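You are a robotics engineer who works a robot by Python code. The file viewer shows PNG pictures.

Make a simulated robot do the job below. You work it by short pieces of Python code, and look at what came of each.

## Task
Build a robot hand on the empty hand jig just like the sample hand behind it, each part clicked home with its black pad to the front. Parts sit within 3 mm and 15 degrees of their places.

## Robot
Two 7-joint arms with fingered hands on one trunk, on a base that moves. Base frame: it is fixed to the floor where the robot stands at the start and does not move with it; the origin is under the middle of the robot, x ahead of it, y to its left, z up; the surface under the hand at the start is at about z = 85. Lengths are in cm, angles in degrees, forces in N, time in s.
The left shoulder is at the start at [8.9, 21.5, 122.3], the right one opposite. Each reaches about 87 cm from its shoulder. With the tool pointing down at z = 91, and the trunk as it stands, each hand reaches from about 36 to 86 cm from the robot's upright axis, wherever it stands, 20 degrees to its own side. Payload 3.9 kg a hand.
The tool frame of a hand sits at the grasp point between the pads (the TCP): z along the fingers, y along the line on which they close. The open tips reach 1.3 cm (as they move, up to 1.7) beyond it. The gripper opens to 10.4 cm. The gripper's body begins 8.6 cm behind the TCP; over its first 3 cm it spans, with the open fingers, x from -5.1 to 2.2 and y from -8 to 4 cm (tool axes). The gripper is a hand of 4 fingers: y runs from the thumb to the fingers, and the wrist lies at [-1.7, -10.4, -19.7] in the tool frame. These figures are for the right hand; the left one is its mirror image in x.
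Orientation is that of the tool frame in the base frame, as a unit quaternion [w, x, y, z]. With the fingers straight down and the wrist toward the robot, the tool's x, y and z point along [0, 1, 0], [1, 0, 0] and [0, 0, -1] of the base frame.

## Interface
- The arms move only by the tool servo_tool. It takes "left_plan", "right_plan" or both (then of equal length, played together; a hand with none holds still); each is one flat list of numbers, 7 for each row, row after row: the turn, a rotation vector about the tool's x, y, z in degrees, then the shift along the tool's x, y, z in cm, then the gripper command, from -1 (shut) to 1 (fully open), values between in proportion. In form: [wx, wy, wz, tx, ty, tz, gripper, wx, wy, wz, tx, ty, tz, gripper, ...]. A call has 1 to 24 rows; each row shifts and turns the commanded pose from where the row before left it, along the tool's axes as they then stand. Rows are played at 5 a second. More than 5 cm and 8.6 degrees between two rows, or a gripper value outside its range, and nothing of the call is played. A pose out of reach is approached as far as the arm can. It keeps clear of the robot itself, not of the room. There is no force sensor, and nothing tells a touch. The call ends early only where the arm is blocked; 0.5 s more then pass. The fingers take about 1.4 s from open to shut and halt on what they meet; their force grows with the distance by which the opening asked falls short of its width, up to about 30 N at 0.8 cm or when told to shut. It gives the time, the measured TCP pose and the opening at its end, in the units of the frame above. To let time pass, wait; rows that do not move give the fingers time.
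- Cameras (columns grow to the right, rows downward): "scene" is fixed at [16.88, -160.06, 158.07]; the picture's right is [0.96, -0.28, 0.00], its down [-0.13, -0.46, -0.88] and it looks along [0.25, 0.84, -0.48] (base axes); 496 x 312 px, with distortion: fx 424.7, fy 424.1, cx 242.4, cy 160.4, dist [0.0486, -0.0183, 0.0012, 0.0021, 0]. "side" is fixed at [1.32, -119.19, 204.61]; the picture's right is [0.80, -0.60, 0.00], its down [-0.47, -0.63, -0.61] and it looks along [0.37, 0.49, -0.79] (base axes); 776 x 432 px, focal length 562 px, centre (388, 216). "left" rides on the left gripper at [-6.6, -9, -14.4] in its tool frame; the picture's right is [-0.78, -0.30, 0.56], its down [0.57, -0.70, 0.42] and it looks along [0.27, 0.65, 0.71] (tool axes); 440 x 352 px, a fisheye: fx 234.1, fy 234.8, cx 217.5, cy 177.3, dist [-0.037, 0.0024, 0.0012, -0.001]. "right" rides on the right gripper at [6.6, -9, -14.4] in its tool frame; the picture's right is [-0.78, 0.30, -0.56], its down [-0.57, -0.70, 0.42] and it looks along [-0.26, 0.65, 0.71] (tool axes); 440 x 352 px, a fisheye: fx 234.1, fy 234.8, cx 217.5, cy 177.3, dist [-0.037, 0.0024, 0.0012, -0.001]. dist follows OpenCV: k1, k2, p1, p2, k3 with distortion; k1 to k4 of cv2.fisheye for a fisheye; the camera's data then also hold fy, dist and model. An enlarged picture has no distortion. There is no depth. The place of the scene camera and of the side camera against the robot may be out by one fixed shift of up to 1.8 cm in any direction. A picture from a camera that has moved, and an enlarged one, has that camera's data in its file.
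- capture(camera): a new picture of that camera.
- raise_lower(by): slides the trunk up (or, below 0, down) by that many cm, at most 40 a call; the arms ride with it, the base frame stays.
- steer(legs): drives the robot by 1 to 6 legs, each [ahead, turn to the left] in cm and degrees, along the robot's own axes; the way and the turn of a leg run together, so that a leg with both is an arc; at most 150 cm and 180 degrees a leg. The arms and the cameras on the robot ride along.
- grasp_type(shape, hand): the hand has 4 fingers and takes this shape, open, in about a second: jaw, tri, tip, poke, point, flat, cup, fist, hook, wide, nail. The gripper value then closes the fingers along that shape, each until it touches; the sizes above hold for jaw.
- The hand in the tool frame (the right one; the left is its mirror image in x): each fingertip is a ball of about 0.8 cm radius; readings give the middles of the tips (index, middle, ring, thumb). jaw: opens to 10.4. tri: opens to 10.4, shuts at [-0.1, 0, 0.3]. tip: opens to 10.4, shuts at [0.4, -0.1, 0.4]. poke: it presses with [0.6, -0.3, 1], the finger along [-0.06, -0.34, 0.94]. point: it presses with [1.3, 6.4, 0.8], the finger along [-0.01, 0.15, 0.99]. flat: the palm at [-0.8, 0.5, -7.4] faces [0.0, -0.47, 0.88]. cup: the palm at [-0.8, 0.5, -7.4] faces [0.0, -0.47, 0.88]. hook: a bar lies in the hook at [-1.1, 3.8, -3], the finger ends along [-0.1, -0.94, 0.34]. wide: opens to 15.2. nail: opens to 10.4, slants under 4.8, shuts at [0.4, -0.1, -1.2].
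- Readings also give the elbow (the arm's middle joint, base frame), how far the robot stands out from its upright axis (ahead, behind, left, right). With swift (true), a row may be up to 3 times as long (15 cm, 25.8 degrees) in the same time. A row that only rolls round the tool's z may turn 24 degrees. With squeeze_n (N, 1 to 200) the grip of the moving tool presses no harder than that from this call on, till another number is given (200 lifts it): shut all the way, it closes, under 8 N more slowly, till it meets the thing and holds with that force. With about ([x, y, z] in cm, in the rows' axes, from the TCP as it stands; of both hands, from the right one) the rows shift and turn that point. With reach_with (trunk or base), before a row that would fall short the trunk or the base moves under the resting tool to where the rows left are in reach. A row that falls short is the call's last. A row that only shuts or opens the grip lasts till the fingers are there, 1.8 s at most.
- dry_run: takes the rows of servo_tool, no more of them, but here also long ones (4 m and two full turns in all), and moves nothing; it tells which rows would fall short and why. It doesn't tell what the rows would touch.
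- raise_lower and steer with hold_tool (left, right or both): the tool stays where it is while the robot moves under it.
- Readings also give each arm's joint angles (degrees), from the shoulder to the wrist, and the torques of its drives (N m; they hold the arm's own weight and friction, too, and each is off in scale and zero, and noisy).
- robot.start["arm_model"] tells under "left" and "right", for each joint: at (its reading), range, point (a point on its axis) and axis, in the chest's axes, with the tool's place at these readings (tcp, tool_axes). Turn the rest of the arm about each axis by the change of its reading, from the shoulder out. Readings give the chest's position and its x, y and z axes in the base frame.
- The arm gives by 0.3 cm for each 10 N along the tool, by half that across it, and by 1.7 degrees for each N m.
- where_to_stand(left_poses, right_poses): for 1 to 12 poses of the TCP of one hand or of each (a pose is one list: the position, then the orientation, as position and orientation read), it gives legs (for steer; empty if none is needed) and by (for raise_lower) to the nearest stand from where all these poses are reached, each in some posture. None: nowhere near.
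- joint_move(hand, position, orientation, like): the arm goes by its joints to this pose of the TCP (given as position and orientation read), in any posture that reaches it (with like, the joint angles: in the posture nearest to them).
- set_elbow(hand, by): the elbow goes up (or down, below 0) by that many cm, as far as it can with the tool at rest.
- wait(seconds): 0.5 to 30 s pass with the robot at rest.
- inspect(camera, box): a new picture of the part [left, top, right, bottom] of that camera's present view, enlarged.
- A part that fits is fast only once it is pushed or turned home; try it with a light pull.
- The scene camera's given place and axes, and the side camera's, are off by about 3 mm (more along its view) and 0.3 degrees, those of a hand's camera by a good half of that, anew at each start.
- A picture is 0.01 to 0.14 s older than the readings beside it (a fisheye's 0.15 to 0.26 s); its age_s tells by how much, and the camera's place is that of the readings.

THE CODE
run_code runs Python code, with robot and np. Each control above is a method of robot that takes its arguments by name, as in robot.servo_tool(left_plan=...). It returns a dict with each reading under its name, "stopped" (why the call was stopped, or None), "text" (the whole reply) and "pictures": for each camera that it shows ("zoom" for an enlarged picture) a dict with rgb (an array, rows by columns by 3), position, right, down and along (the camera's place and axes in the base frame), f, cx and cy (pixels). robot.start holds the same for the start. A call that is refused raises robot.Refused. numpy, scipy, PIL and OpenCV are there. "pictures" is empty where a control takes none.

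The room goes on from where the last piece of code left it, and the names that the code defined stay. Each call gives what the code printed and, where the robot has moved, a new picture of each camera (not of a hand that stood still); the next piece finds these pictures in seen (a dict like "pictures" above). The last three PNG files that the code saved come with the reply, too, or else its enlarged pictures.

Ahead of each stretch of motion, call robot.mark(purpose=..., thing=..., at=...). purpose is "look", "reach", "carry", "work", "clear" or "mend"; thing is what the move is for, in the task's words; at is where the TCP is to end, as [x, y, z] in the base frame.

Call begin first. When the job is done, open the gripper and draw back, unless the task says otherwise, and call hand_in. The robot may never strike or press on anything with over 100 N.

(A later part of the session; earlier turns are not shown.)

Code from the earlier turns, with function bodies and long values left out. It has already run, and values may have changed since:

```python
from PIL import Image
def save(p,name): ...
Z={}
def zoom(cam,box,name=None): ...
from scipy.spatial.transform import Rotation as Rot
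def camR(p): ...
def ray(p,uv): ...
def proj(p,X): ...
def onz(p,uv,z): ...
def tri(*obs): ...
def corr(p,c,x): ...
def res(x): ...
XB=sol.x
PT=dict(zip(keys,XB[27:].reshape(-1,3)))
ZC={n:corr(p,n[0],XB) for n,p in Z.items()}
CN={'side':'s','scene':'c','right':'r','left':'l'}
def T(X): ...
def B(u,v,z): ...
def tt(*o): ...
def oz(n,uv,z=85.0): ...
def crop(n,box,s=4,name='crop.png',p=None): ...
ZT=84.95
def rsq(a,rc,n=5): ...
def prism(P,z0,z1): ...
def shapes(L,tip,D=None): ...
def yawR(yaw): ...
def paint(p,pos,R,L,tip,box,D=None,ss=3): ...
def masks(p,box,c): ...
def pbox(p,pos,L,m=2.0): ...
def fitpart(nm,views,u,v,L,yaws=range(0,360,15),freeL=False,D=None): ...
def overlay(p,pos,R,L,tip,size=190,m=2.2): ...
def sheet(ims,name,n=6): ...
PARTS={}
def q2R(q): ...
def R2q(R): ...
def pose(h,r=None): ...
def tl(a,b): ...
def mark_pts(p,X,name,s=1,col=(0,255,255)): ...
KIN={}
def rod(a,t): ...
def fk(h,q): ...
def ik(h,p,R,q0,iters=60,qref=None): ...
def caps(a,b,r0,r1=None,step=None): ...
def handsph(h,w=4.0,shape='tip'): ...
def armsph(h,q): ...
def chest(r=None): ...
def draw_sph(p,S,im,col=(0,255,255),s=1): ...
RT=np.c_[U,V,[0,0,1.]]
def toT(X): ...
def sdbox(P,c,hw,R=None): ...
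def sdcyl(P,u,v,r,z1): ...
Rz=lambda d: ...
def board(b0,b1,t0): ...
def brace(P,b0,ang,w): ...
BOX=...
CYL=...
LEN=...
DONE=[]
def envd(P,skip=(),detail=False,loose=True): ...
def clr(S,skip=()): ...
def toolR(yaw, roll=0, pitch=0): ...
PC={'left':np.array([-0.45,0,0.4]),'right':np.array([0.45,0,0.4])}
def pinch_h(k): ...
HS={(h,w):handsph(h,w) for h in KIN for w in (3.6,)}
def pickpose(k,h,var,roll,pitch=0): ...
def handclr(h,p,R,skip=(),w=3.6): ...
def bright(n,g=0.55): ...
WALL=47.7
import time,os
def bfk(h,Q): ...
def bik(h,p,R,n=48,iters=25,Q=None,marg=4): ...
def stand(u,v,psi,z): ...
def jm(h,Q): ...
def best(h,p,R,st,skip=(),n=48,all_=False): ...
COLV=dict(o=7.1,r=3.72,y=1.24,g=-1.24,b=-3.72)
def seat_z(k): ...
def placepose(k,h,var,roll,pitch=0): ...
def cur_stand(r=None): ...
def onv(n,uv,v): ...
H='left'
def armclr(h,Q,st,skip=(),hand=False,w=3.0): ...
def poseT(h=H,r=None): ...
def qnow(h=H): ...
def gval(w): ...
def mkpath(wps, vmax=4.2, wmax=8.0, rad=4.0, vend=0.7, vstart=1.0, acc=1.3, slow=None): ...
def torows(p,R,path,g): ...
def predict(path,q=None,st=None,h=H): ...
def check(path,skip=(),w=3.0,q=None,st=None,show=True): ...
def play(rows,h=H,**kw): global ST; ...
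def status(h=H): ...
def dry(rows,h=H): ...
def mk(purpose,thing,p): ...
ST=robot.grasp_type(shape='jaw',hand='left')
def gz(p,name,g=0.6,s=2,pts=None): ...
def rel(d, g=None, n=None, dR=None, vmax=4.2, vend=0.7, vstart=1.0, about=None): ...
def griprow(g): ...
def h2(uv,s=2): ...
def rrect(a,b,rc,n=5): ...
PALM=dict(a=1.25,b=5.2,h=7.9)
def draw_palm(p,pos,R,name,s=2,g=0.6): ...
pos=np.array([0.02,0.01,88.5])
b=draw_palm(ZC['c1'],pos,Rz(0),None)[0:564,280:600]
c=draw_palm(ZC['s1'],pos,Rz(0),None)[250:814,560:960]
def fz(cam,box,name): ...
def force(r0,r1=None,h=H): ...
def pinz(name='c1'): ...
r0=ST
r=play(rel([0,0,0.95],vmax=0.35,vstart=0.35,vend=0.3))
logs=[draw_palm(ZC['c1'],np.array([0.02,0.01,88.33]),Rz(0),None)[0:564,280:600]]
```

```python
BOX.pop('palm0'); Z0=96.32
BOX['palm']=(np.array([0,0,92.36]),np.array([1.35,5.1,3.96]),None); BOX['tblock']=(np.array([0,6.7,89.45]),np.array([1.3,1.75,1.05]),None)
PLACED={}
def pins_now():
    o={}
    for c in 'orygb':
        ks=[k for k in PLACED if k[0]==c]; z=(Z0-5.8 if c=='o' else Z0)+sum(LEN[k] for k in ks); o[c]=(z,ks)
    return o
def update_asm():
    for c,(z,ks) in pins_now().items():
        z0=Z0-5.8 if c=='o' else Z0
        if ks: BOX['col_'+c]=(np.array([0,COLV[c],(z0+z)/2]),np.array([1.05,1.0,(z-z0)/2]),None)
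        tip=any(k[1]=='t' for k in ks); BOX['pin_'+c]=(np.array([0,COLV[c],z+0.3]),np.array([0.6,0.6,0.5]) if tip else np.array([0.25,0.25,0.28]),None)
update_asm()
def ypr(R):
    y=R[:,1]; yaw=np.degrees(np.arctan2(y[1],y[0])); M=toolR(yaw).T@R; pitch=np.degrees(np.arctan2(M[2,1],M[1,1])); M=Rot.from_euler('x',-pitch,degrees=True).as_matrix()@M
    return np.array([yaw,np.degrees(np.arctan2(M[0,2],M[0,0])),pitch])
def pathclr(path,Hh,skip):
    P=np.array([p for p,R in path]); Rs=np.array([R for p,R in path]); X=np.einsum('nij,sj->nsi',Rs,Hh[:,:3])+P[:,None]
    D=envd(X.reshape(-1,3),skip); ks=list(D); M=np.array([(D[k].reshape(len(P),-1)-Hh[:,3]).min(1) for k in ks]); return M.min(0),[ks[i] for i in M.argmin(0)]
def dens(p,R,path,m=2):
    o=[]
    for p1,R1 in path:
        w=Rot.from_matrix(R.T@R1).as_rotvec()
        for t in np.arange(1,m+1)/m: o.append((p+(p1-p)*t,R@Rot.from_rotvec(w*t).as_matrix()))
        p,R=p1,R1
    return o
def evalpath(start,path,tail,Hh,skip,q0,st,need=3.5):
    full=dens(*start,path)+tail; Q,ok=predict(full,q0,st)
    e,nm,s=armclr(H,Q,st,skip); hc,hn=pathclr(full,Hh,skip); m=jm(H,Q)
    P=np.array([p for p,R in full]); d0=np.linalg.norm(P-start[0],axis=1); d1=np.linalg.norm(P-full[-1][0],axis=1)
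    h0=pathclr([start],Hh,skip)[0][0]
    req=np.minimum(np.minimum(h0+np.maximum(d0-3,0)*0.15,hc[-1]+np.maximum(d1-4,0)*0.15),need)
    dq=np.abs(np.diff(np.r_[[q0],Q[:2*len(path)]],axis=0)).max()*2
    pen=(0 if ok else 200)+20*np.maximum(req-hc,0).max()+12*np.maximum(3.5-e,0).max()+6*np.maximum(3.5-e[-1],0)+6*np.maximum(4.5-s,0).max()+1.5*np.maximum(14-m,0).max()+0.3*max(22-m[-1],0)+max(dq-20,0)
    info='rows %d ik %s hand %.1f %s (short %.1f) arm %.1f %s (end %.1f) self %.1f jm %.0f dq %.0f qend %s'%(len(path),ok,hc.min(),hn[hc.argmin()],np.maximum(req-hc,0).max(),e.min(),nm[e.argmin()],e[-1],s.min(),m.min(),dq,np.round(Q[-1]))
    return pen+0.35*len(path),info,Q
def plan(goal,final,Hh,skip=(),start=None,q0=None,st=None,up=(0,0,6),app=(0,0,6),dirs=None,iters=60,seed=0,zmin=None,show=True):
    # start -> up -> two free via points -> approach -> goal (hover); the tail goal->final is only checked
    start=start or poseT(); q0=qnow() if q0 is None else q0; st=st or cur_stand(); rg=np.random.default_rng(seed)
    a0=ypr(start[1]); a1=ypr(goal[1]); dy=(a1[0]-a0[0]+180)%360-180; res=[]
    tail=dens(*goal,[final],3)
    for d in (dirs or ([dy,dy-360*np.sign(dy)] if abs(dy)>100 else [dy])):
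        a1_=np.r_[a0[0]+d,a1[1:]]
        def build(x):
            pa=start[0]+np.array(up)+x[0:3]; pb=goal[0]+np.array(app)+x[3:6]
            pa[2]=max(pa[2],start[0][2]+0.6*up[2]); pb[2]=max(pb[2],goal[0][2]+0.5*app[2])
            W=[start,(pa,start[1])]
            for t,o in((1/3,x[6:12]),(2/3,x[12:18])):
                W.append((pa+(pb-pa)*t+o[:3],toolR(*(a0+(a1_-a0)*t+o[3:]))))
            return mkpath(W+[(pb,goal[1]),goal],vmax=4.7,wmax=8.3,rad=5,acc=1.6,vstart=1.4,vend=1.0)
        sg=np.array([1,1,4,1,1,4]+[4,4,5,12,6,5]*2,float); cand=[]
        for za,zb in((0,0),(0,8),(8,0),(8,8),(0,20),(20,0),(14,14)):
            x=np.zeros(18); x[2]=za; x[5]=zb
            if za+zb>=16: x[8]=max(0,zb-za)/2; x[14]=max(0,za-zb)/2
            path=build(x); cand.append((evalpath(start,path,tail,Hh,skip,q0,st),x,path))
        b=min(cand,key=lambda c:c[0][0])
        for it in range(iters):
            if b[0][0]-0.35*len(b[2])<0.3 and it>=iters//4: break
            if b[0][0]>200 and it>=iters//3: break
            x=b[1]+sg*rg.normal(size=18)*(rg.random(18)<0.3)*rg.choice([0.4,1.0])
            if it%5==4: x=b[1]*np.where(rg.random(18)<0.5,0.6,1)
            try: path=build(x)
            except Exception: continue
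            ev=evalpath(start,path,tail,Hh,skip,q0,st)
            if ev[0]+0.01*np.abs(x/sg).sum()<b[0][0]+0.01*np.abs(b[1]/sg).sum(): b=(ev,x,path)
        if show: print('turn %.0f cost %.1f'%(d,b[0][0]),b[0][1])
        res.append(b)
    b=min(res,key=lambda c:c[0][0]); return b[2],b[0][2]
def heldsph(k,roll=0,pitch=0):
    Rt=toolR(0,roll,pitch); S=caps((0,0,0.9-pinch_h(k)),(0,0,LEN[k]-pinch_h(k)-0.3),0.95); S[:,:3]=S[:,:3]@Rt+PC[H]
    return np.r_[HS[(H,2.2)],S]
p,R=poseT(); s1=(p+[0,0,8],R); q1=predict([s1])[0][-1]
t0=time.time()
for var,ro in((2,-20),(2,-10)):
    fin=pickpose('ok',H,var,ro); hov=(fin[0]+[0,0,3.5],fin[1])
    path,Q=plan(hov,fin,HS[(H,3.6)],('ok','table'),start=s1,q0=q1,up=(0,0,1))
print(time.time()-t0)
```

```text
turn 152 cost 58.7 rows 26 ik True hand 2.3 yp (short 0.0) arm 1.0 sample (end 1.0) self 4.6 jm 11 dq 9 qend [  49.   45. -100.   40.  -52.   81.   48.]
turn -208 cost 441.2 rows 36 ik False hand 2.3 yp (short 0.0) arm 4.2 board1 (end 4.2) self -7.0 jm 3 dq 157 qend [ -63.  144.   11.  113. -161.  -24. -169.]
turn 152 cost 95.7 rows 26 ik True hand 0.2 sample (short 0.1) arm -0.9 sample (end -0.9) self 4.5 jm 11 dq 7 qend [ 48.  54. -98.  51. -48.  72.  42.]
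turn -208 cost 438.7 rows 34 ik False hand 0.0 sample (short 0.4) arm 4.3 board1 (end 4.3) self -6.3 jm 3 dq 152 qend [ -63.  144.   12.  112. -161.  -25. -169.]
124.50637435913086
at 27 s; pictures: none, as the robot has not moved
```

```python
for h in KIN:
    k=KIN[h]; k['K']=np.array([[[0,-a[2],a[1]],[a[2],0,-a[0]],[-a[1],a[0],0]] for a in k['ax']]); k['K2']=k['K']@k['K']; k['lo']=k['rng'][:,0]+3; k['hi']=k['rng'][:,1]-3
I3=np.eye(3); I6=np.eye(6)
def ik(h,p,R,q0,iters=60,qref=None):
    k=KIN[h]; q=np.array(q0,float); lo,hi=k['lo'],k['hi']; P=np.zeros((7,3)); A=np.zeros((7,3)); J=np.zeros((6,7))
    for it in range(iters):
        th=np.radians(q-k['at'])[:,None,None]; Rs=I3+np.sin(th)*k['K']+(1-np.cos(th))*k['K2']; Rc=I3; t=np.zeros(3)
        for i in range(7):
            P[i]=Rc@k['pt'][i]+t; A[i]=Rc@k['ax'][i]; Rc=Rc@Rs[i]; t=P[i]-Rc@k['pt'][i]
        pc=Rc@k['tcp']+t; E=R@(Rc@k['R']).T; w=0.5*np.array([E[2,1]-E[1,2],E[0,2]-E[2,0],E[1,0]-E[0,1]])
        if np.trace(E)<2: w=Rot.from_matrix(E).as_rotvec()
        e=np.concatenate([p-pc,20*w]); n=np.sqrt(e@e)
        if n<0.05: return q,True
        if it>=8 and iters<=30: break
        d=pc-P; J[0]=A[:,1]*d[:,2]-A[:,2]*d[:,1]; J[1]=A[:,2]*d[:,0]-A[:,0]*d[:,2]; J[2]=A[:,0]*d[:,1]-A[:,1]*d[:,0]; J[3:]=20*A.T
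        if n>12: e=e*12/n
        dq=J.T@np.linalg.solve(J@J.T+0.3*I6,e); bad=((q<=lo+1e-6)&(dq<0))|((q>=hi-1e-6)&(dq>0))
        if bad.any(): Jw=J*~bad; dq=Jw.T@np.linalg.solve(Jw@Jw.T+0.3*I6,e)
        q=np.clip(q+np.degrees(dq),lo,hi)
    return q,False
_envd=envd
def envd(P,skip=(),detail=False,loose=True):
    # as before, but each obstacle is only tested against points near it
    N=len(P); D={'wall':WALL-P[:,0]}
    if 'table' not in skip: D['table']=sdbox(P,np.array([19.5,36,81]),np.array([27.8,67,3.95]))
    def sub(k,m,f):
        if k not in skip and m.any(): d=np.full(N,12.); d[m]=np.minimum(f(P[m]),12); D[k]=d
    zs=P[:,2]; mA=zs<125; mB=zs<112; mC=zs<101
    for k,(c,hw,R) in BOX.items():
        top=c[2]+(hw[2] if R is None or abs(R[2,2])>0.99 else 14)
        sub(k,(zs<top+10)&(np.abs(P[:,1]-c[1])<max(hw[:2])+11),lambda X: sdbox(X,c,hw,R))
    sub('brace1',mB,lambda X: brace(X,np.array([9.76,-2.1,85]),-3.5,42)); sub('brace2',mB&(P[:,1]>50),lambda X: brace(X,np.array([27.6,58.6,85]),0,42))
    if mC.any():
        C={k:c for k,c in CYL.items() if k not in skip}; C.update({k:(f['u'],f['v'],1.25,ZT+LEN[k]+0.7) for k,f in PARTS.items() if k not in skip and k not in DONE})
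        lo=P[mC].min(0)-9; hi=P[mC].max(0)+9
        for k,c in C.items():
            if lo[0]<c[0]<hi[0] and lo[1]<c[1]<hi[1]: sub(k,mC,lambda X: sdcyl(X,*c))
    for k in skip: D.pop(k,None)
    return D
t0=time.time()
for var,ro,pi in((2,-25,0),(2,-30,0),(2,-25,-4)):
    fin=pickpose('ok',H,var,ro,pi); hov=(fin[0]+[0,0,3.5],fin[1])
    path,Q=plan(hov,fin,HS[(H,3.6)],('ok','table'),start=s1,q0=q1,up=(0,0,1),dirs=[152],iters=40)
print(time.time()-t0)
fin=pickpose('ok',H,2,-20); Qs,e,nm,s,sc=best(H,*fin,cur_stand(),all_=True)
for i in np.argsort(Qs[:,2]):
    if Qs[i,5]>0: print(np.round(Qs[i]),round(e[i],1),nm[i])
```

```text
turn 152 cost 43.5 rows 27 ik True hand 2.3 yp (short 0.0) arm 1.9 sample (end 1.9) self 4.6 jm 10 dq 9 qend [ 49.  40. -98.  31. -55.  87.  49.]
turn 152 cost 19.9 rows 26 ik True hand 2.3 yp (short 0.0) arm 3.3 sample (end 3.3) self 4.7 jm 10 dq 10 qend [ 49.  32. -99.  19. -57.  93.  49.]
turn 152 cost 46.6 rows 26 ik True hand 2.6 yp (short 0.0) arm 1.8 sample (end 1.8) self 4.8 jm 10 dq 10 qend [ 48.  34. -99.  21. -52.  93.  43.]
7.56011700630188
[  55.   45. -115.   41.  -39.   77.   45.] 1.6 sample
[  51.   45. -104.   40.  -48.   80.   47.] 1.2 sample
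[ 46.  45. -91.  39. -59.  83.  49.] 0.7 sample
[ 46.  45. -90.  39. -60.  84.  49.] 0.6 sample
[ 46.  45. -90.  39. -60.  84.  49.] 0.6 sample
[ 42.  44. -78.  38. -70.  87.  50.] 0.1 sample
[ 39.  43. -69.  37. -78.  89.  50.] -0.2 sample
[ 34.  40. -53.  37. -93.  94.  51.] -0.6 sample
[ 33.  39. -48.  37. -97.  95.  51.] -0.6 sample
[  29.   35.  -32.   37. -112.  100.   50.] -1.9 board1
[  28.   33.  -25.   38. -119.  102.   49.] -2.7 board1
[  28.   33.  -23.   38. -121.  103.   49.] -2.9 board1
[  27.   31.  -17.   38. -126.  104.   48.] -3.3 board1
[  25.   26.   -5.   40. -140.  108.   46.] -2.9 board1
[  25.   26.   -4.   40. -141.  108.   45.] -2.9 board1
[  24.   24.    2.   41. -146.  109.   44.] -2.5 board1
[  24.   21.    8.   43. -154.  111.   42.] -1.9 board1
[ 43.  -9.  84.  61. 121. 108.  10.] 4.0 sample
[ 48. -10.  93.  62. 114. 105.   8.] 4.0 sample
[ 49. -10.  94.  62. 112. 105.   8.] 4.0 sample
[ 50. -10.  97.  62. 111. 104.   7.] 4.0 sample
at 27 s; pictures: none, as the robot has not moved
```

```python
BOX['sample']=(np.array([32.4,-8.5,90.7]),np.array([1.4,5.15,5.7]),None)
BOX['sfing']=(np.array([32.35,-7.25,101.8]),np.array([1.1,3.55,5.7]),None); BOX['sblue']=(np.array([32.35,-12.25,100.9]),np.array([1.1,1.05,4.7]),None)
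def trial(k,var,ro,pi=0,start=None,q0=None,st=None,iters=40,dirs=None,dirs2=None,up=(0,0,6),app=(0,0,6),w=3.6):
    fin=pickpose(k,H,var,ro,pi); hov=(fin[0]+[0,0,3.5],fin[1]); print('--',k,var,ro,pi)
    path,Q=plan(hov,fin,HS[(H,w)],(k,'table'),start=start,q0=q0,st=st,up=up,app=app,iters=iters,dirs=dirs)
    pl=placepose(k,H,var,ro,pi); hv=(pl[0]+[0,0,1.5],pl[1])
    print('   hand at seat',handclr(H,*pl,skip=('pin_'+k[0],'col_'+k[0]),w=3.0))
    path2,Q2=plan(hv,hv,heldsph(k,ro,pi),(k,'table'),start=fin,q0=Q[-1],st=st,up=app,app=(0,0,5),iters=iters,dirs=dirs2)
    return path,Q,path2,Q2
o1=trial('ok',2,-20,start=s1,q0=q1,up=(0,0,1),dirs=[152])
o2=trial('ok',0,35,start=s1,q0=q1,up=(0,0,1))
o3=trial('ok',2,-15,start=s1,q0=q1,up=(0,0,1),dirs=[152])
```

```text
-- ok 2 -20 0
turn 152 cost 33.3 rows 26 ik True hand 2.3 yp (short 0.0) arm 2.5 sblue (end 2.5) self 4.6 jm 10 dq 8 qend [ 49.  45. -98.  40. -53.  81.  48.]
   hand at seat (np.float64(0.7055348320007138), 'tblock')
turn -150 cost 52.3 rows 24 ik True hand 0.9 pin_o (short 0.1) arm 2.8 sblue (end 6.8) self -0.8 jm 14 dq 9 qend [  69.    8. -132.  119. -127.   98.   54.]
turn 210 cost 245.3 rows 33 ik True hand -0.4 board1 (short 3.5) arm -1.2 board1 (end 6.8) self -2.8 jm 3 dq 62 qend [-58.  19. -50. 117. -71. -75. 145.]
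-- ok 0 35 0
turn -28 cost 8.7 rows 11 ik True hand 2.3 t1 (short 0.0) arm 6.8 board1 (end 6.8) self 4.6 jm 11 dq 16 qend [  66.   42. -116.   78. -122.   81.  -70.]
   hand at seat (np.float64(0.3121486149360764), 'palm')
turn -150 cost 296.5 rows 25 ik False hand 0.7 pin_r (short 0.5) arm 6.8 board1 (end 6.8) self -4.8 jm 3 dq 14 qend [  90.  -20. -144.  135. -161.   95.  -83.]
turn 210 cost 92.4 rows 31 ik True hand 0.6 pin_r (short 1.0) arm 1.4 board1 (end 6.8) self 10.6 jm 3 dq 36 qend [-50.  69. -42. 131. -11.  -0. -38.]
-- ok 2 -15 0
turn 152 cost 48.6 rows 26 ik True hand 2.1 sblue (short 0.0) arm 1.6 sblue (end 1.6) self 4.6 jm 10 dq 8 qend [ 48.  50. -98.  46. -51.  77.  45.]
   hand at seat (np.float64(0.7018163601225744), 'tblock')
turn -150 cost 63.1 rows 25 ik True hand 0.9 pin_o (short 0.0) arm 2.0 sblue (end 6.8) self -1.3 jm 15 dq 9 qend [  69.   13. -129.  120. -126.   97.   48.]
turn 210 cost 229.4 rows 33 ik True hand 0.3 board1 (short 3.0) arm -0.7 board1 (end 6.8) self -2.7 jm 3 dq 64 qend [-59.  15. -49. 118. -69. -77. 137.]
at 27 s; pictures: none, as the robot has not moved
```

```python
o1=trial('gk',0,15,start=s1,q0=q1,up=(0,0,1),iters=80)
for o in [(0,15),(1,-10)]:
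    for st in (cur_stand(),stand(-22.5,48,-81.8,140.6)):
        Qs,e,nm,s,sc=best(H,*placepose('gk',H,*o),st,all_=True,n=200); print(o,st[0]); last=None
        for i in np.lexsort((Qs[:,0],Qs[:,5]>0)):
            if sc[i]>3 and (last is None or np.abs(Qs[i]-last).max()>25): print('  ',np.round(Qs[i]),round(e[i],1),nm[i],round(s[i],1)); last=Qs[i]
```

```text
-- gk 0 15 0
turn 17 cost 15.9 rows 18 ik True hand 2.5 sample (short 0.2) arm 5.6 sblue (end 5.6) self 4.6 jm 10 dq 13 qend [  55.   54. -103.   44. -104.   67.  -72.]
   hand at seat (np.float64(0.578970918127379), 'palm')
turn 165 cost 17.4 rows 28 ik True hand 0.9 pin_g (short 0.0) arm 5.0 board1 (end 5.0) self 13.1 jm 10 dq 12 qend [  42.   91. -100.  130.  -77.    9.   90.]
turn -195 cost 271.2 rows 34 ik False hand 0.9 pin_g (short 0.5) arm 5.6 sblue (end 6.8) self 12.4 jm 3 dq 47 qend [ 167.  144. -144.  141. -120.   66. -169.]
(0, 15) [-18.86  21.98 140.65]
   [  39.   90. -108.  140.    7.  -10.   -1.] 6.8 board1 11.7
   [  50.   89. -119.  135.  -21.   -5.   28.] 6.3 board1 13.6
   [  53.   88. -120.  131.  -44.   -1.   54.] 4.8 board1 13.6
   [  80.   79. -134.  128. -122.   -2.  150.] 6.8 board1 13.3
   [157. 141. 139. 140.  51. -32. -60.] 6.8 board1 8.0
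   [ -40.    7.    4.  127. -129.   88.   66.] 4.7 board1 6.2
   [ -36.   34.   -6.  125. -115.   70.   80.] 4.4 board1 13.4
   [ -28.   60.  -19.  125. -103.   48.   90.] 3.1 board1 13.3
   [ -4.  83. -49. 126. -91.  26.  95.] 3.7 board1 13.3
   [ 19.  88. -75. 127. -85.  16.  94.] 3.9 board1 13.3
   [  42.   89. -102.  127.  -75.    7.   87.] 4.1 board1 13.3
   [  80.   79. -131.  129. -135.    1.  163.] 6.8 board1 13.4
   [166. 139. 138. 120. -91.  28.  85.] 3.9 board1 13.3
(0, 15) [-22.5  48.  140.6]
   [ 10.  12.  -7.  99.  49. -90. -86.] 6.8 board1 10.1
   [ 16.  40. -29. 102.  72. -67. -73.] 5.5 board1 20.7
   [ 34.  59. -55. 103.  90. -46. -70.] 6.8 board1 27.4
   [ 58.  65. -85. 103. 108. -30. -74.] 6.8 board1 29.3
   [  77.   62. -107.  101.  133.  -21.  -89.] 6.8 board1 28.0
   [  87.   57. -119.   96.  159.  -20. -108.] 6.8 board1 25.9
   [  97.   47. -136.   88. -160.  -25. -138.] 6.8 board1 22.9
   [  12.   10.    7.   82. -132.   90.   74.] 4.5 board1 10.3
   [  18.   38.  -23.   80. -101.   68.   84.] 3.5 board1 20.0
   [ 29.  53. -49.  81. -79.  52.  84.] 3.9 board1 25.6
   [ 45.  61. -75.  83. -58.  39.  78.] 4.4 board1 28.4
   [  61.   64. -100.   86.  -34.   29.   65.] 4.8 board1 29.2
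   [  76.   62. -121.   91.   -5.   22.   44.] 5.9 board1 28.5
   [  85.   58. -134.   96.   20.   20.   25.] 6.8 board1 26.8
(1, -10) [-18.86  21.98 140.65]
   [-47.  47. -35. 140. -17. -40.  50.] 6.8 board1 3.9
   [-34.  66. -46. 139. -27. -41.  78.] 6.8 board1 5.5
   [ -8.  81. -72. 139. -35. -45. 104.] 6.8 board1 5.5
   [ 17.  85. -97. 139. -38. -49. 116.] 6.8 board1 5.5
   [  49.   81. -130.  138.  -41.  -55.  131.] 6.8 board1 5.5
   [151. 143. 126. 132. -39. -37.  95.] 6.8 board1 5.5
   [ -59.    6.   -3.  136. -145.   48.  154.] 6.8 board1 4.0
   [ -50.   38.   -8.  138. -154.   41. -168.] 6.8 board1 5.5
(1, -10) [-22.5  48.  140.6]
   [ -4.   0. -11. 109.   7. -68.   4.] 6.8 board1 6.4
   [  0.  27. -26. 111.  16. -60.  29.] 6.8 board1 15.1
   [ 12.  50. -46. 112.  20. -49.  55.] 4.8 board1 19.7
   [ 34.  65. -74. 112.  16. -39.  81.] 6.8 board1 22.6
   [  58.   69. -103.  111.    6.  -32.  106.] 6.8 board1 24.6
   [  77.   64. -126.  108.   -7.  -27.  132.] 6.8 board1 26.8
   [  91.   57. -143.  105.  -19.  -25.  157.] 6.8 board1 25.8
   [  -3.    2.    7.  103. -159.   67.  166.] 6.8 board1 7.5
   [   3.   32.  -13.  101. -146.   57. -168.] 5.7 board1 18.0
   [  21.   57.  -41.  101. -137.   44. -141.] 6.5 board1 26.6
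   [  42.   67.  -68.  102. -136.   35. -122.] 6.8 board1 27.2
   [  68.   67.  -98.  103. -142.   29.  -99.] 6.8 board1 27.2
   [  87.   59. -120.  104. -153.   25.  -72.] 6.8 board1 26.3
at 27 s; pictures: none, as the robot has not moved
```

```python
mk('clear','palm',s1[0])
r=play(np.r_[griprow(gval(4.6)),rel([0,0,8],g=gval(4.6),vstart=1.4,vend=1.4)])
K='gk'; VAR,RO,PI=0,15,0
fin=pickpose(K,H,VAR,RO,PI); hov=(fin[0]+[0,0,3.5],fin[1])
mk('reach','green knuckle segment',fin[0])
ST=robot.grasp_type(shape='tip',hand='left')
path,Q=plan(hov,fin,HS[(H,3.6)],(K,'table'),up=(0,0,1),iters=80)
r=play(torows(*poseT(),path,gval(3.6))); status(); print(r['left_fingertips'],hov[0])
pt,Rt=pose('left'); tips=np.array(ST['left_fingertips'])@Rt.T+pt
fz('left',[170,150,290,290],'h1'); gz(ZC['h1'],'h1.png',pts=np.r_[tips,[PT['gk']]])
print({k:v for k,v in ZC['h1'].items() if k!='rgb'})
```

```text
turn 17 cost 7.2 rows 17 ik True hand 2.5 sample (short 0.1) arm 5.6 sblue (end 5.6) self 4.8 jm 16 dq 14 qend [  58.   52. -113.   43.  -95.   64.  -72.]
t 36.4 p [ 38.56 -17.14  89.7 ] yaw 14.9 z [-0.07  0.25 -0.96] w 3.56 q [  62.   57. -112.   51.  -97.   67.  -70.] chest z 140.86
[[-0.97, 2.49, 0.38], [1.12, -0.44, -4.63], [2.95, -0.7, -5.44], [0.01, -2.74, 0.26]] [ 38.63 -16.95  90.  ]
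{'position': array([ 56.27, -98.26, 101.8 ]), 'right': array([-0.32, -0.59, -0.74]), 'down': array([-0.68,  0.69, -0.26]), 'along': array([ 0.66,  0.42, -0.62]), 'f': 657.4, 'cx': 177.9, 'cy': 79.4, 'age_s': 0.174}
at 36 s; pictures: scene, left, side, h1.png
```

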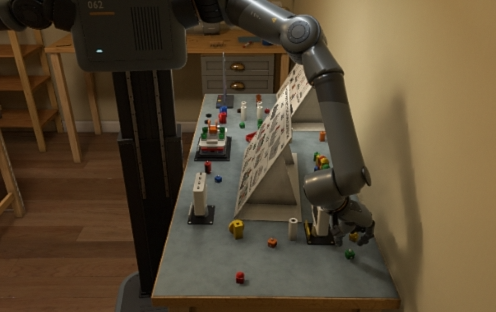

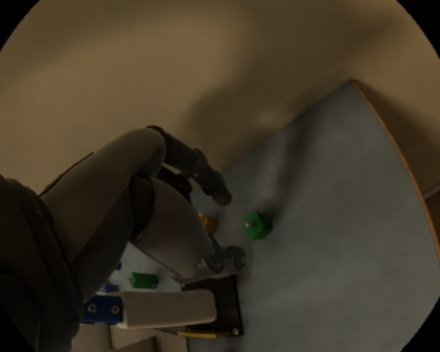

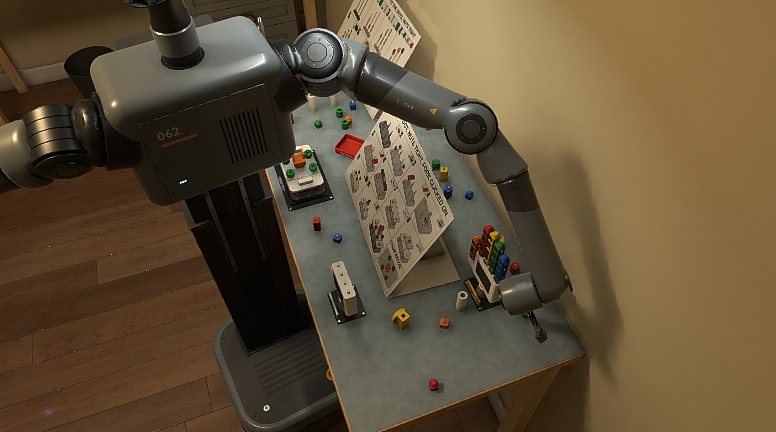

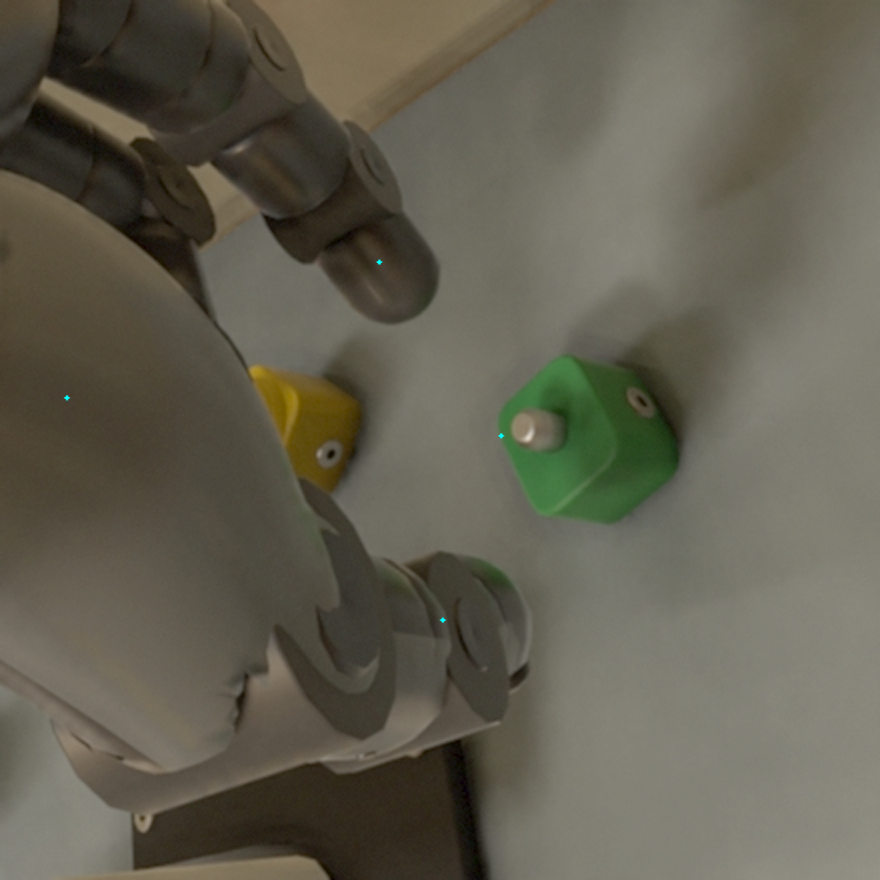

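```python
def camtool(p,r):
    pt,Rt=pose('left',r); return Rt.T@(p['position']-pt),camR(p)@Rt
CS=[camtool(robot.start['pictures']['left'],robot.start),camtool(robot.capture(camera='left')['pictures']['left'],ST),camtool(ZC['h1'],ST),camtool(Z['h1'],r0),]
np.set_printoptions(precision=3)
for c in CS[:3]: print(c[0],c[1].ravel())
al=np.array([0.27,0.65,0.71]); 
fz('left',[185,160,259,234],'h2'); gz(ZC['h2'],'h2.png',pts=tips[:1],g=0.5)
fz('left',[210,225,284,299],'h3'); gz(ZC['h3'],'h3.png',pts=tips[3:],g=0.5)
fz('left',[105,245,179,319],'h4'); gz(ZC['h4'],'h4.png',g=0.5,s=1)
np.set_printoptions(precision=2)
```

```text
[ -6.783  -9.07  -14.29 ] [-0.775 -0.295  0.559  0.572 -0.702  0.424  0.267  0.648  0.713]
[ -6.705  -8.991 -14.337] [-0.776 -0.297  0.557  0.574 -0.7    0.425  0.263  0.649  0.713]
[ -6.705  -8.991 -14.337] [-0.776 -0.297  0.557  0.574 -0.7    0.425  0.263  0.649  0.713]
at 36 s; pictures: h2.png, h3.png, h4.png
```

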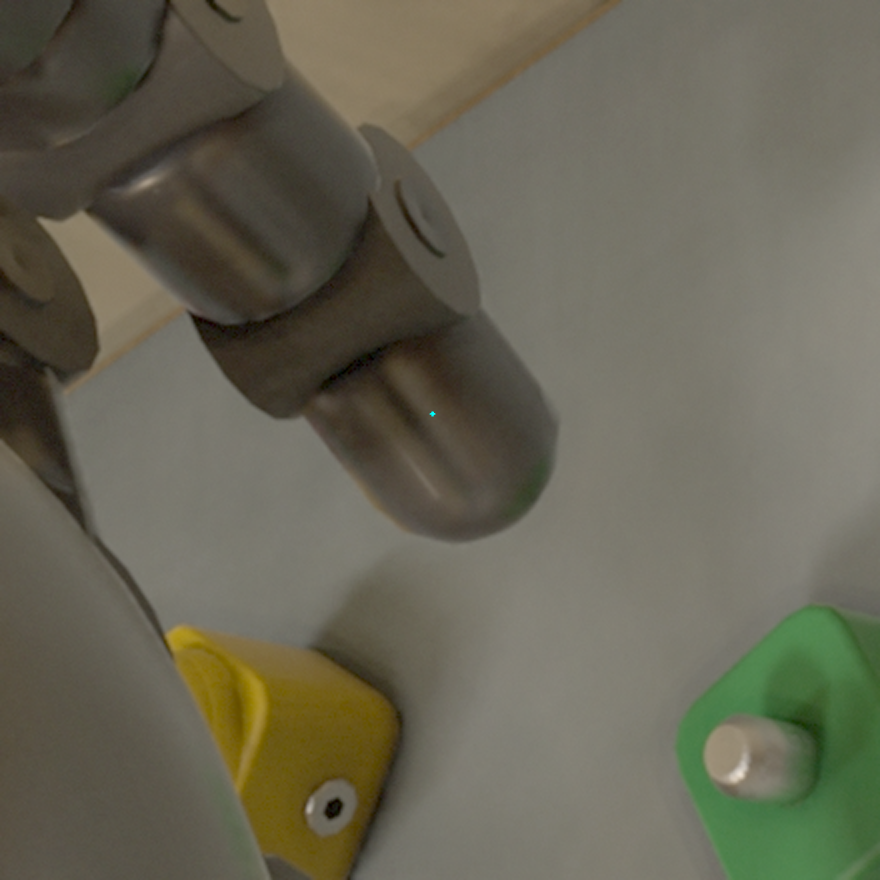

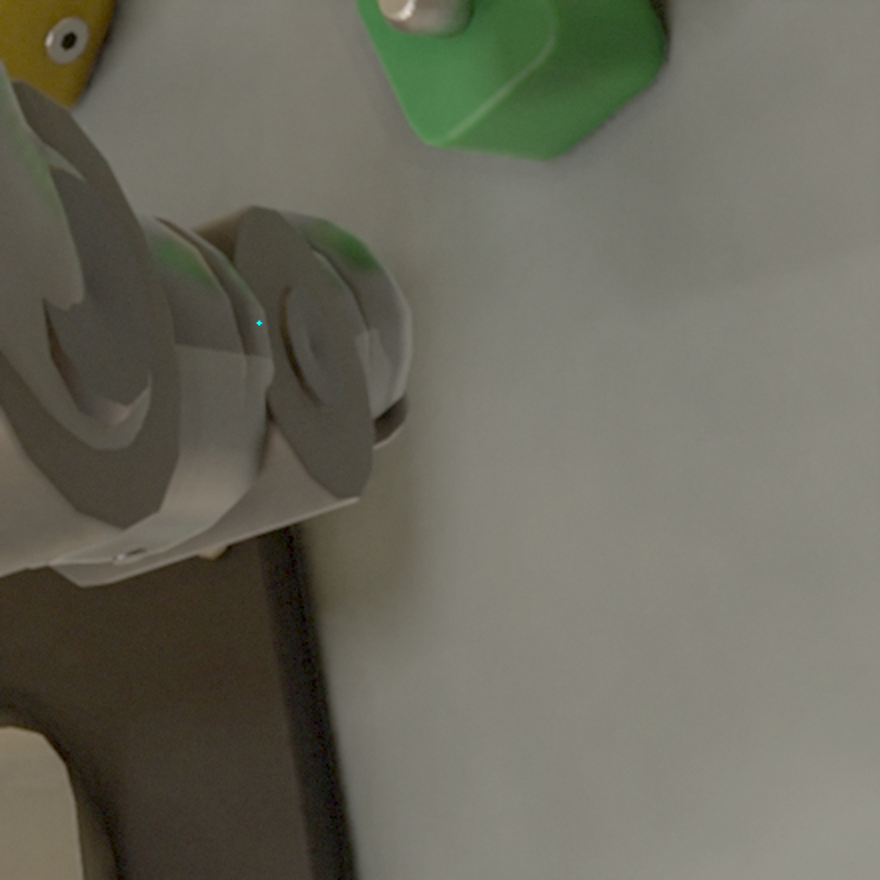

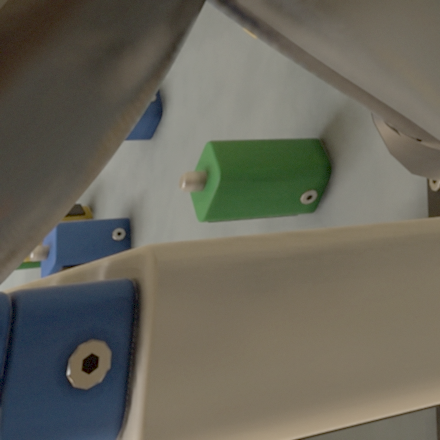

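```python
print(ST['chest position'],ST['robot x, y, heading'],ST['trunk travel left (down, up)'],cur_stand()[0])
c,Rc=cur_stand(); pf,Rf,_,_,_=fk(H,qnow()); print('fk',Rc@pf+c,poseT()[0])
HCR=Rot.from_matrix(np.array([c[1] for c in CS[:3]]+[[[-0.777,-0.297,0.556],[0.572,-0.70,0.425],[0.264,0.649,0.713]]])).mean().as_matrix()
HCP=np.array([-6.6,-9,-14.4])-0.065*HCR[0]-0.18*HCR[1]
def hfix(p,pt=None,Rt=None):
    if pt is None: pt,Rt=pose('left')
    q=dict(p); q['position']=pt+Rt@HCP; M=HCR@Rt.T; q['right'],q['down'],q['along']=M; return q
for n in('h1','h2','h3','h4'): ZC[n]=hfix(ZC[n])
print(proj(ZC['h2'],tips[:1])*2,proj(ZC['h3'],tips[3:])*2)
f=fitpart('gk',[ZC['h1']],38.72,-17.6,1.55,yaws=[5,15,25],freeL=True); print(f,PARTS['gk'])
print(T(onz(ZC['h4'],(184,183),89.3)))
g0=T(onz(ZC['h4'],(184,183),89.3)); g=fitpart('gl',[ZC['h4']],g0[0],g0[1],3.8,freeL=True); print(g)
ims=[overlay(ZC['h1'],B(f['u'],f['v'],ZT),yawR(f['yaw']),f['L'],False,300),overlay(ZC['h4'],B(g['u'],g['v'],ZT),yawR(g['yaw']),g['L'],False,300),overlay(ZC['c_rb'],B(g['u'],g['v'],ZT),yawR(g['yaw']),g['L'],False,300)]
sheet(ims,'fit.png',3)
fz('scene',[320,205,403,270],'c1'); gz(ZC['c1'],'c1.png',pts=np.r_[tips,[PT['gk']]])
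```

```text
[21.66, -34.24, 140.86] [21.84, -34.32, -98.3] [-86.0, 8.0] [-18.92  22.14 140.86]
fk [ 38.6  -17.06  89.69] [ 38.56 -17.14  89.7 ]
[[458.24 429.73]] [[284.03 338.18]]
{'u': np.float64(38.882659846802014), 'v': np.float64(-17.616750069633497), 'yaw': np.float64(15.870923498266848), 'L': np.float64(1.573618522408868), 'c': np.float64(1035.911865234375)} {'u': np.float64(38.717968112698024), 'v': np.float64(-17.2720822346677), 'yaw': np.float64(14.886267802081306), 'L': np.float64(1.416633362081864), 'c': np.float64(933.4970092773438)}
[36.93  3.97 89.3 ]
{'u': np.float64(36.94166517707561), 'v': np.float64(3.750348917760597), 'yaw': np.float64(131.2835904817756), 'L': np.float64(3.80441781933016), 'c': np.float64(909.3229370117188)}
at 36 s; pictures: fit.png, c1.png
```

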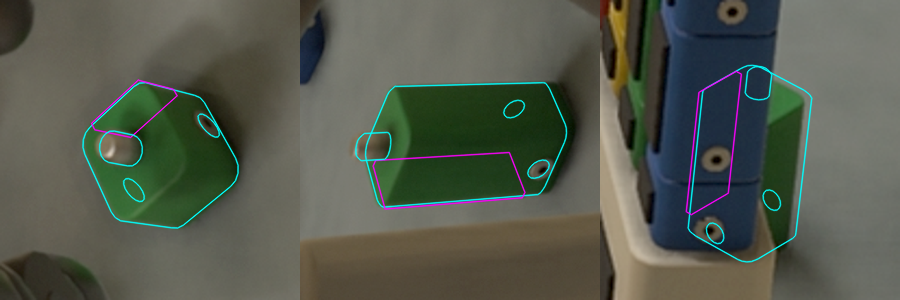

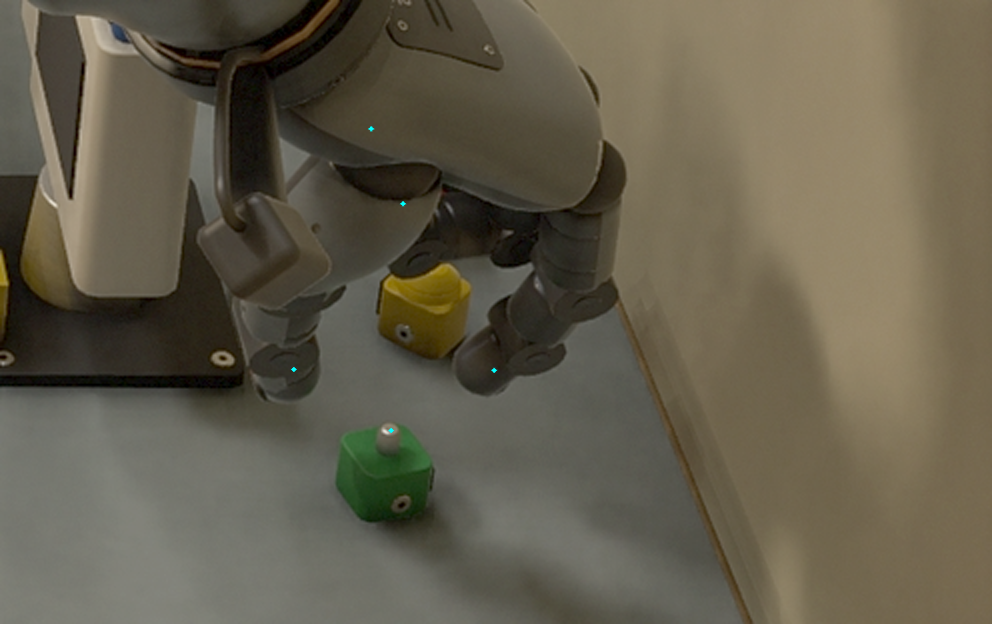

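```python
PARTS['gl']=dict(u=36.85,v=3.9,yaw=131.3,L=3.8)
pt,Rt=pose('left'); bias=np.array([0.2,-0.3,0])@RT.T
hc=dict(ZC['h1']); hc['position']=hc['position']-bias
for nm,a,b in[('dip',(373,163),(540,358)),('pip',(268,48),(590,298)),('th ip',(470,635),(286,360)),('th mcp',(345,640),(318,298)),('mid dip',(178,190),(418,260)),('tip',(389,273),(484,364))]:
    X,e=tri((hc,h2(a)),(ZC['c1'],h2(b))); print(nm,Rt.T@(X-(pt-bias)),e)
```

```text
dip [-1.77  3.43 -0.69] [0.03 0.03]
pip [-1.91  4.01 -3.21] [0.01 0.01]
th ip [-0.64 -3.27 -0.84] [0.06 0.06]
th mcp [-2.17 -4.67 -6.04] [0.38 0.38]
mid dip [-3.33 -2.83 -8.61] [0.14 0.14]
tip [-0.79  2.71  0.73] [0.02 0.02]
at 36 s; pictures: none, as the robot has not moved
```

```python
SK=12.0; RSK=Rz(-SK)
_toolR0=toolR
def toolR(yaw,roll=0,pitch=0): return _toolR0(yaw,roll,pitch)@RSK
def ypr(R):
    R=R@RSK.T; y=R[:,1]; yaw=np.degrees(np.arctan2(y[1],y[0])); M=_toolR0(yaw).T@R; pitch=np.degrees(np.arctan2(M[2,1],M[1,1])); M=Rot.from_euler('x',-pitch,degrees=True).as_matrix()@M
    return np.array([yaw,np.degrees(np.arctan2(M[0,2],M[0,0])),pitch])
PC['left']=np.array([-0.44,-0.1,0.35])
_hs0=handsph
def handsph(h,w=4.0,shape='tip'):
    if shape!='tip': return _hs0(h,w,shape)
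    y=w/2+0.75; xi=max(-0.65-0.09*w,-1.1); yd=y+1.25-0.15*w; yp=3.65+0.09*w
    S=[caps((-1,2.8,-7.6),(-1.05,yp,-3.2),1.0,1.0),caps((-1.05,yp,-3.2),(xi,yd,-0.8),1.0,.92),caps((xi,yd,-0.8),(xi,y,0.4),.8,.78)]
    S+=[caps((1.2,2.8,-7.6),(1.1,3.3,-2.8),1,.95),caps((1.1,3.3,-2.8),(1.1,.3,-2.65),.95,.85),caps((1.1,.3,-2.65),(1.1,-.4,-4.6),.8)]
    S+=[caps((3.5,2.6,-7.8),(3.2,2.9,-3.3),1,.95),caps((3.2,2.9,-3.3),(3,.1,-3.4),.95,.85),caps((3,.1,-3.4),(2.95,-.7,-5.4),.8)]
    y=w/2+0.95; ym=-3.4-0.1*w; yi=-y-0.9+0.12*w
    S+=[caps((-.3,-2.95,-8.6),(-.2,ym,-4.6),1.45,1.25),caps((-.2,ym,-4.6),(-.1,yi,-1.4),1.1,.95),caps((-.1,yi,-1.4),(0,-y,0.27),.85,.8)]
    for x in(-.6,1.7,3.6): S.append(caps((x,-5,-12),(x,2.0,-8.1),1.8,1.4))
    S+=[caps((1.7,-6.6,-14.6),(1.7,-10.4,-19.7),3.9,4.2),caps((-6.6,-9.2,-14.6),(-6.6,-10.2,-15.6),1.7),caps((-6,-10.8,-16.5),(-2,-9,-16.5),1.0)]
    return np.vstack(S)
for w in (2.2,2.6,3.0,3.6): HS[(H,w)]=handsph(H,w)
def status(h=H):
    p,R=poseT(h); print('t',ST['t'],'pinch',p+R@PC[H],'ypr',np.round(ypr(R),1),'w',ST[h+'_gripper_width'],'q',np.round(qnow(h)),'tips',ST['left_fingertips'][0],ST['left_fingertips'][3])
def graspose(f,k,var,roll,pitch=0,ph=None):
    R=toolR(f['yaw']+90*var,roll,pitch); c=np.array([f['u'],f['v'],ZT+(ph or pinch_h(k))])
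    if var%2==0: c=c+0.07*Rz(f['yaw'])[:,0]
    return c-R@PC[H],R
for ro in (15,10,5,0): print(ro,handclr(H,*graspose(f,K,0,ro),skip=(K,'table')))
g=graspose(f,K,0,10); p,R=poseT()
path=mkpath([(p,R),(g[0]+[0,0,1.6],g[1]),g],vmax=1.5,wmax=6,rad=1); check(path,(K,'table'),3.6)
print(g[0]-p)
```

```text
15 (np.float64(3.0341054348973637), 'yt')
10 (np.float64(2.2207381638796373), 'sample')
5 (np.float64(1.2561988369110146), 'sample')
0 (np.float64(0.3181721203174337), 'sample')
rows 5 ik True arm 6.3 sblue self 26.5 hand 2.2 sample @4 jm 35 q [  57.   50. -110.   38.  -94.   68.  -62.]
[ 0.29 -0.09 -3.28]
at 36 s; pictures: none, as the robot has not moved
```

```python
RO=10; g=graspose(f,K,0,RO,ph=1.1); p,R=poseT()
path=mkpath([(p,R),(g[0]+[0,0,1.6],g[1]),g],vmax=1.5,wmax=6,rad=1)
mk('reach','green knuckle segment',g[0])
r=play(np.r_[torows(p,R,path,gval(3.2)),griprow(-1)],squeeze_n=20); status()
def hz(name='h1',box=(188,185,262,259)):
    ZC[name]=hfix(robot.inspect(camera='left',box=list(box))['pictures']['zoom']); return ZC[name]
def tipsB():
    pt,Rt=pose('left'); return np.array(ST['left_fingertips'])[[0,3]]@Rt.T+pt
gz(hz(),'h1.png',pts=tipsB(),g=0.5)
fz('scene',[320,215,403,270],'c1'); gz(ZC['c1'],'c1.png',pts=np.r_[tipsB(),[PT['gk']]])
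```

```text
t 39.1 pinch [ 38.87 -17.55  86.15] ypr [15.7 10.   0.2] w 1.46 q [  57.   50. -110.   39.  -94.   67.  -62.] tips [-0.82, 1.34, 0.42] [0.36, -1.55, 0.22]
at 39 s; pictures: scene, left, side, h1.png, c1.png
```

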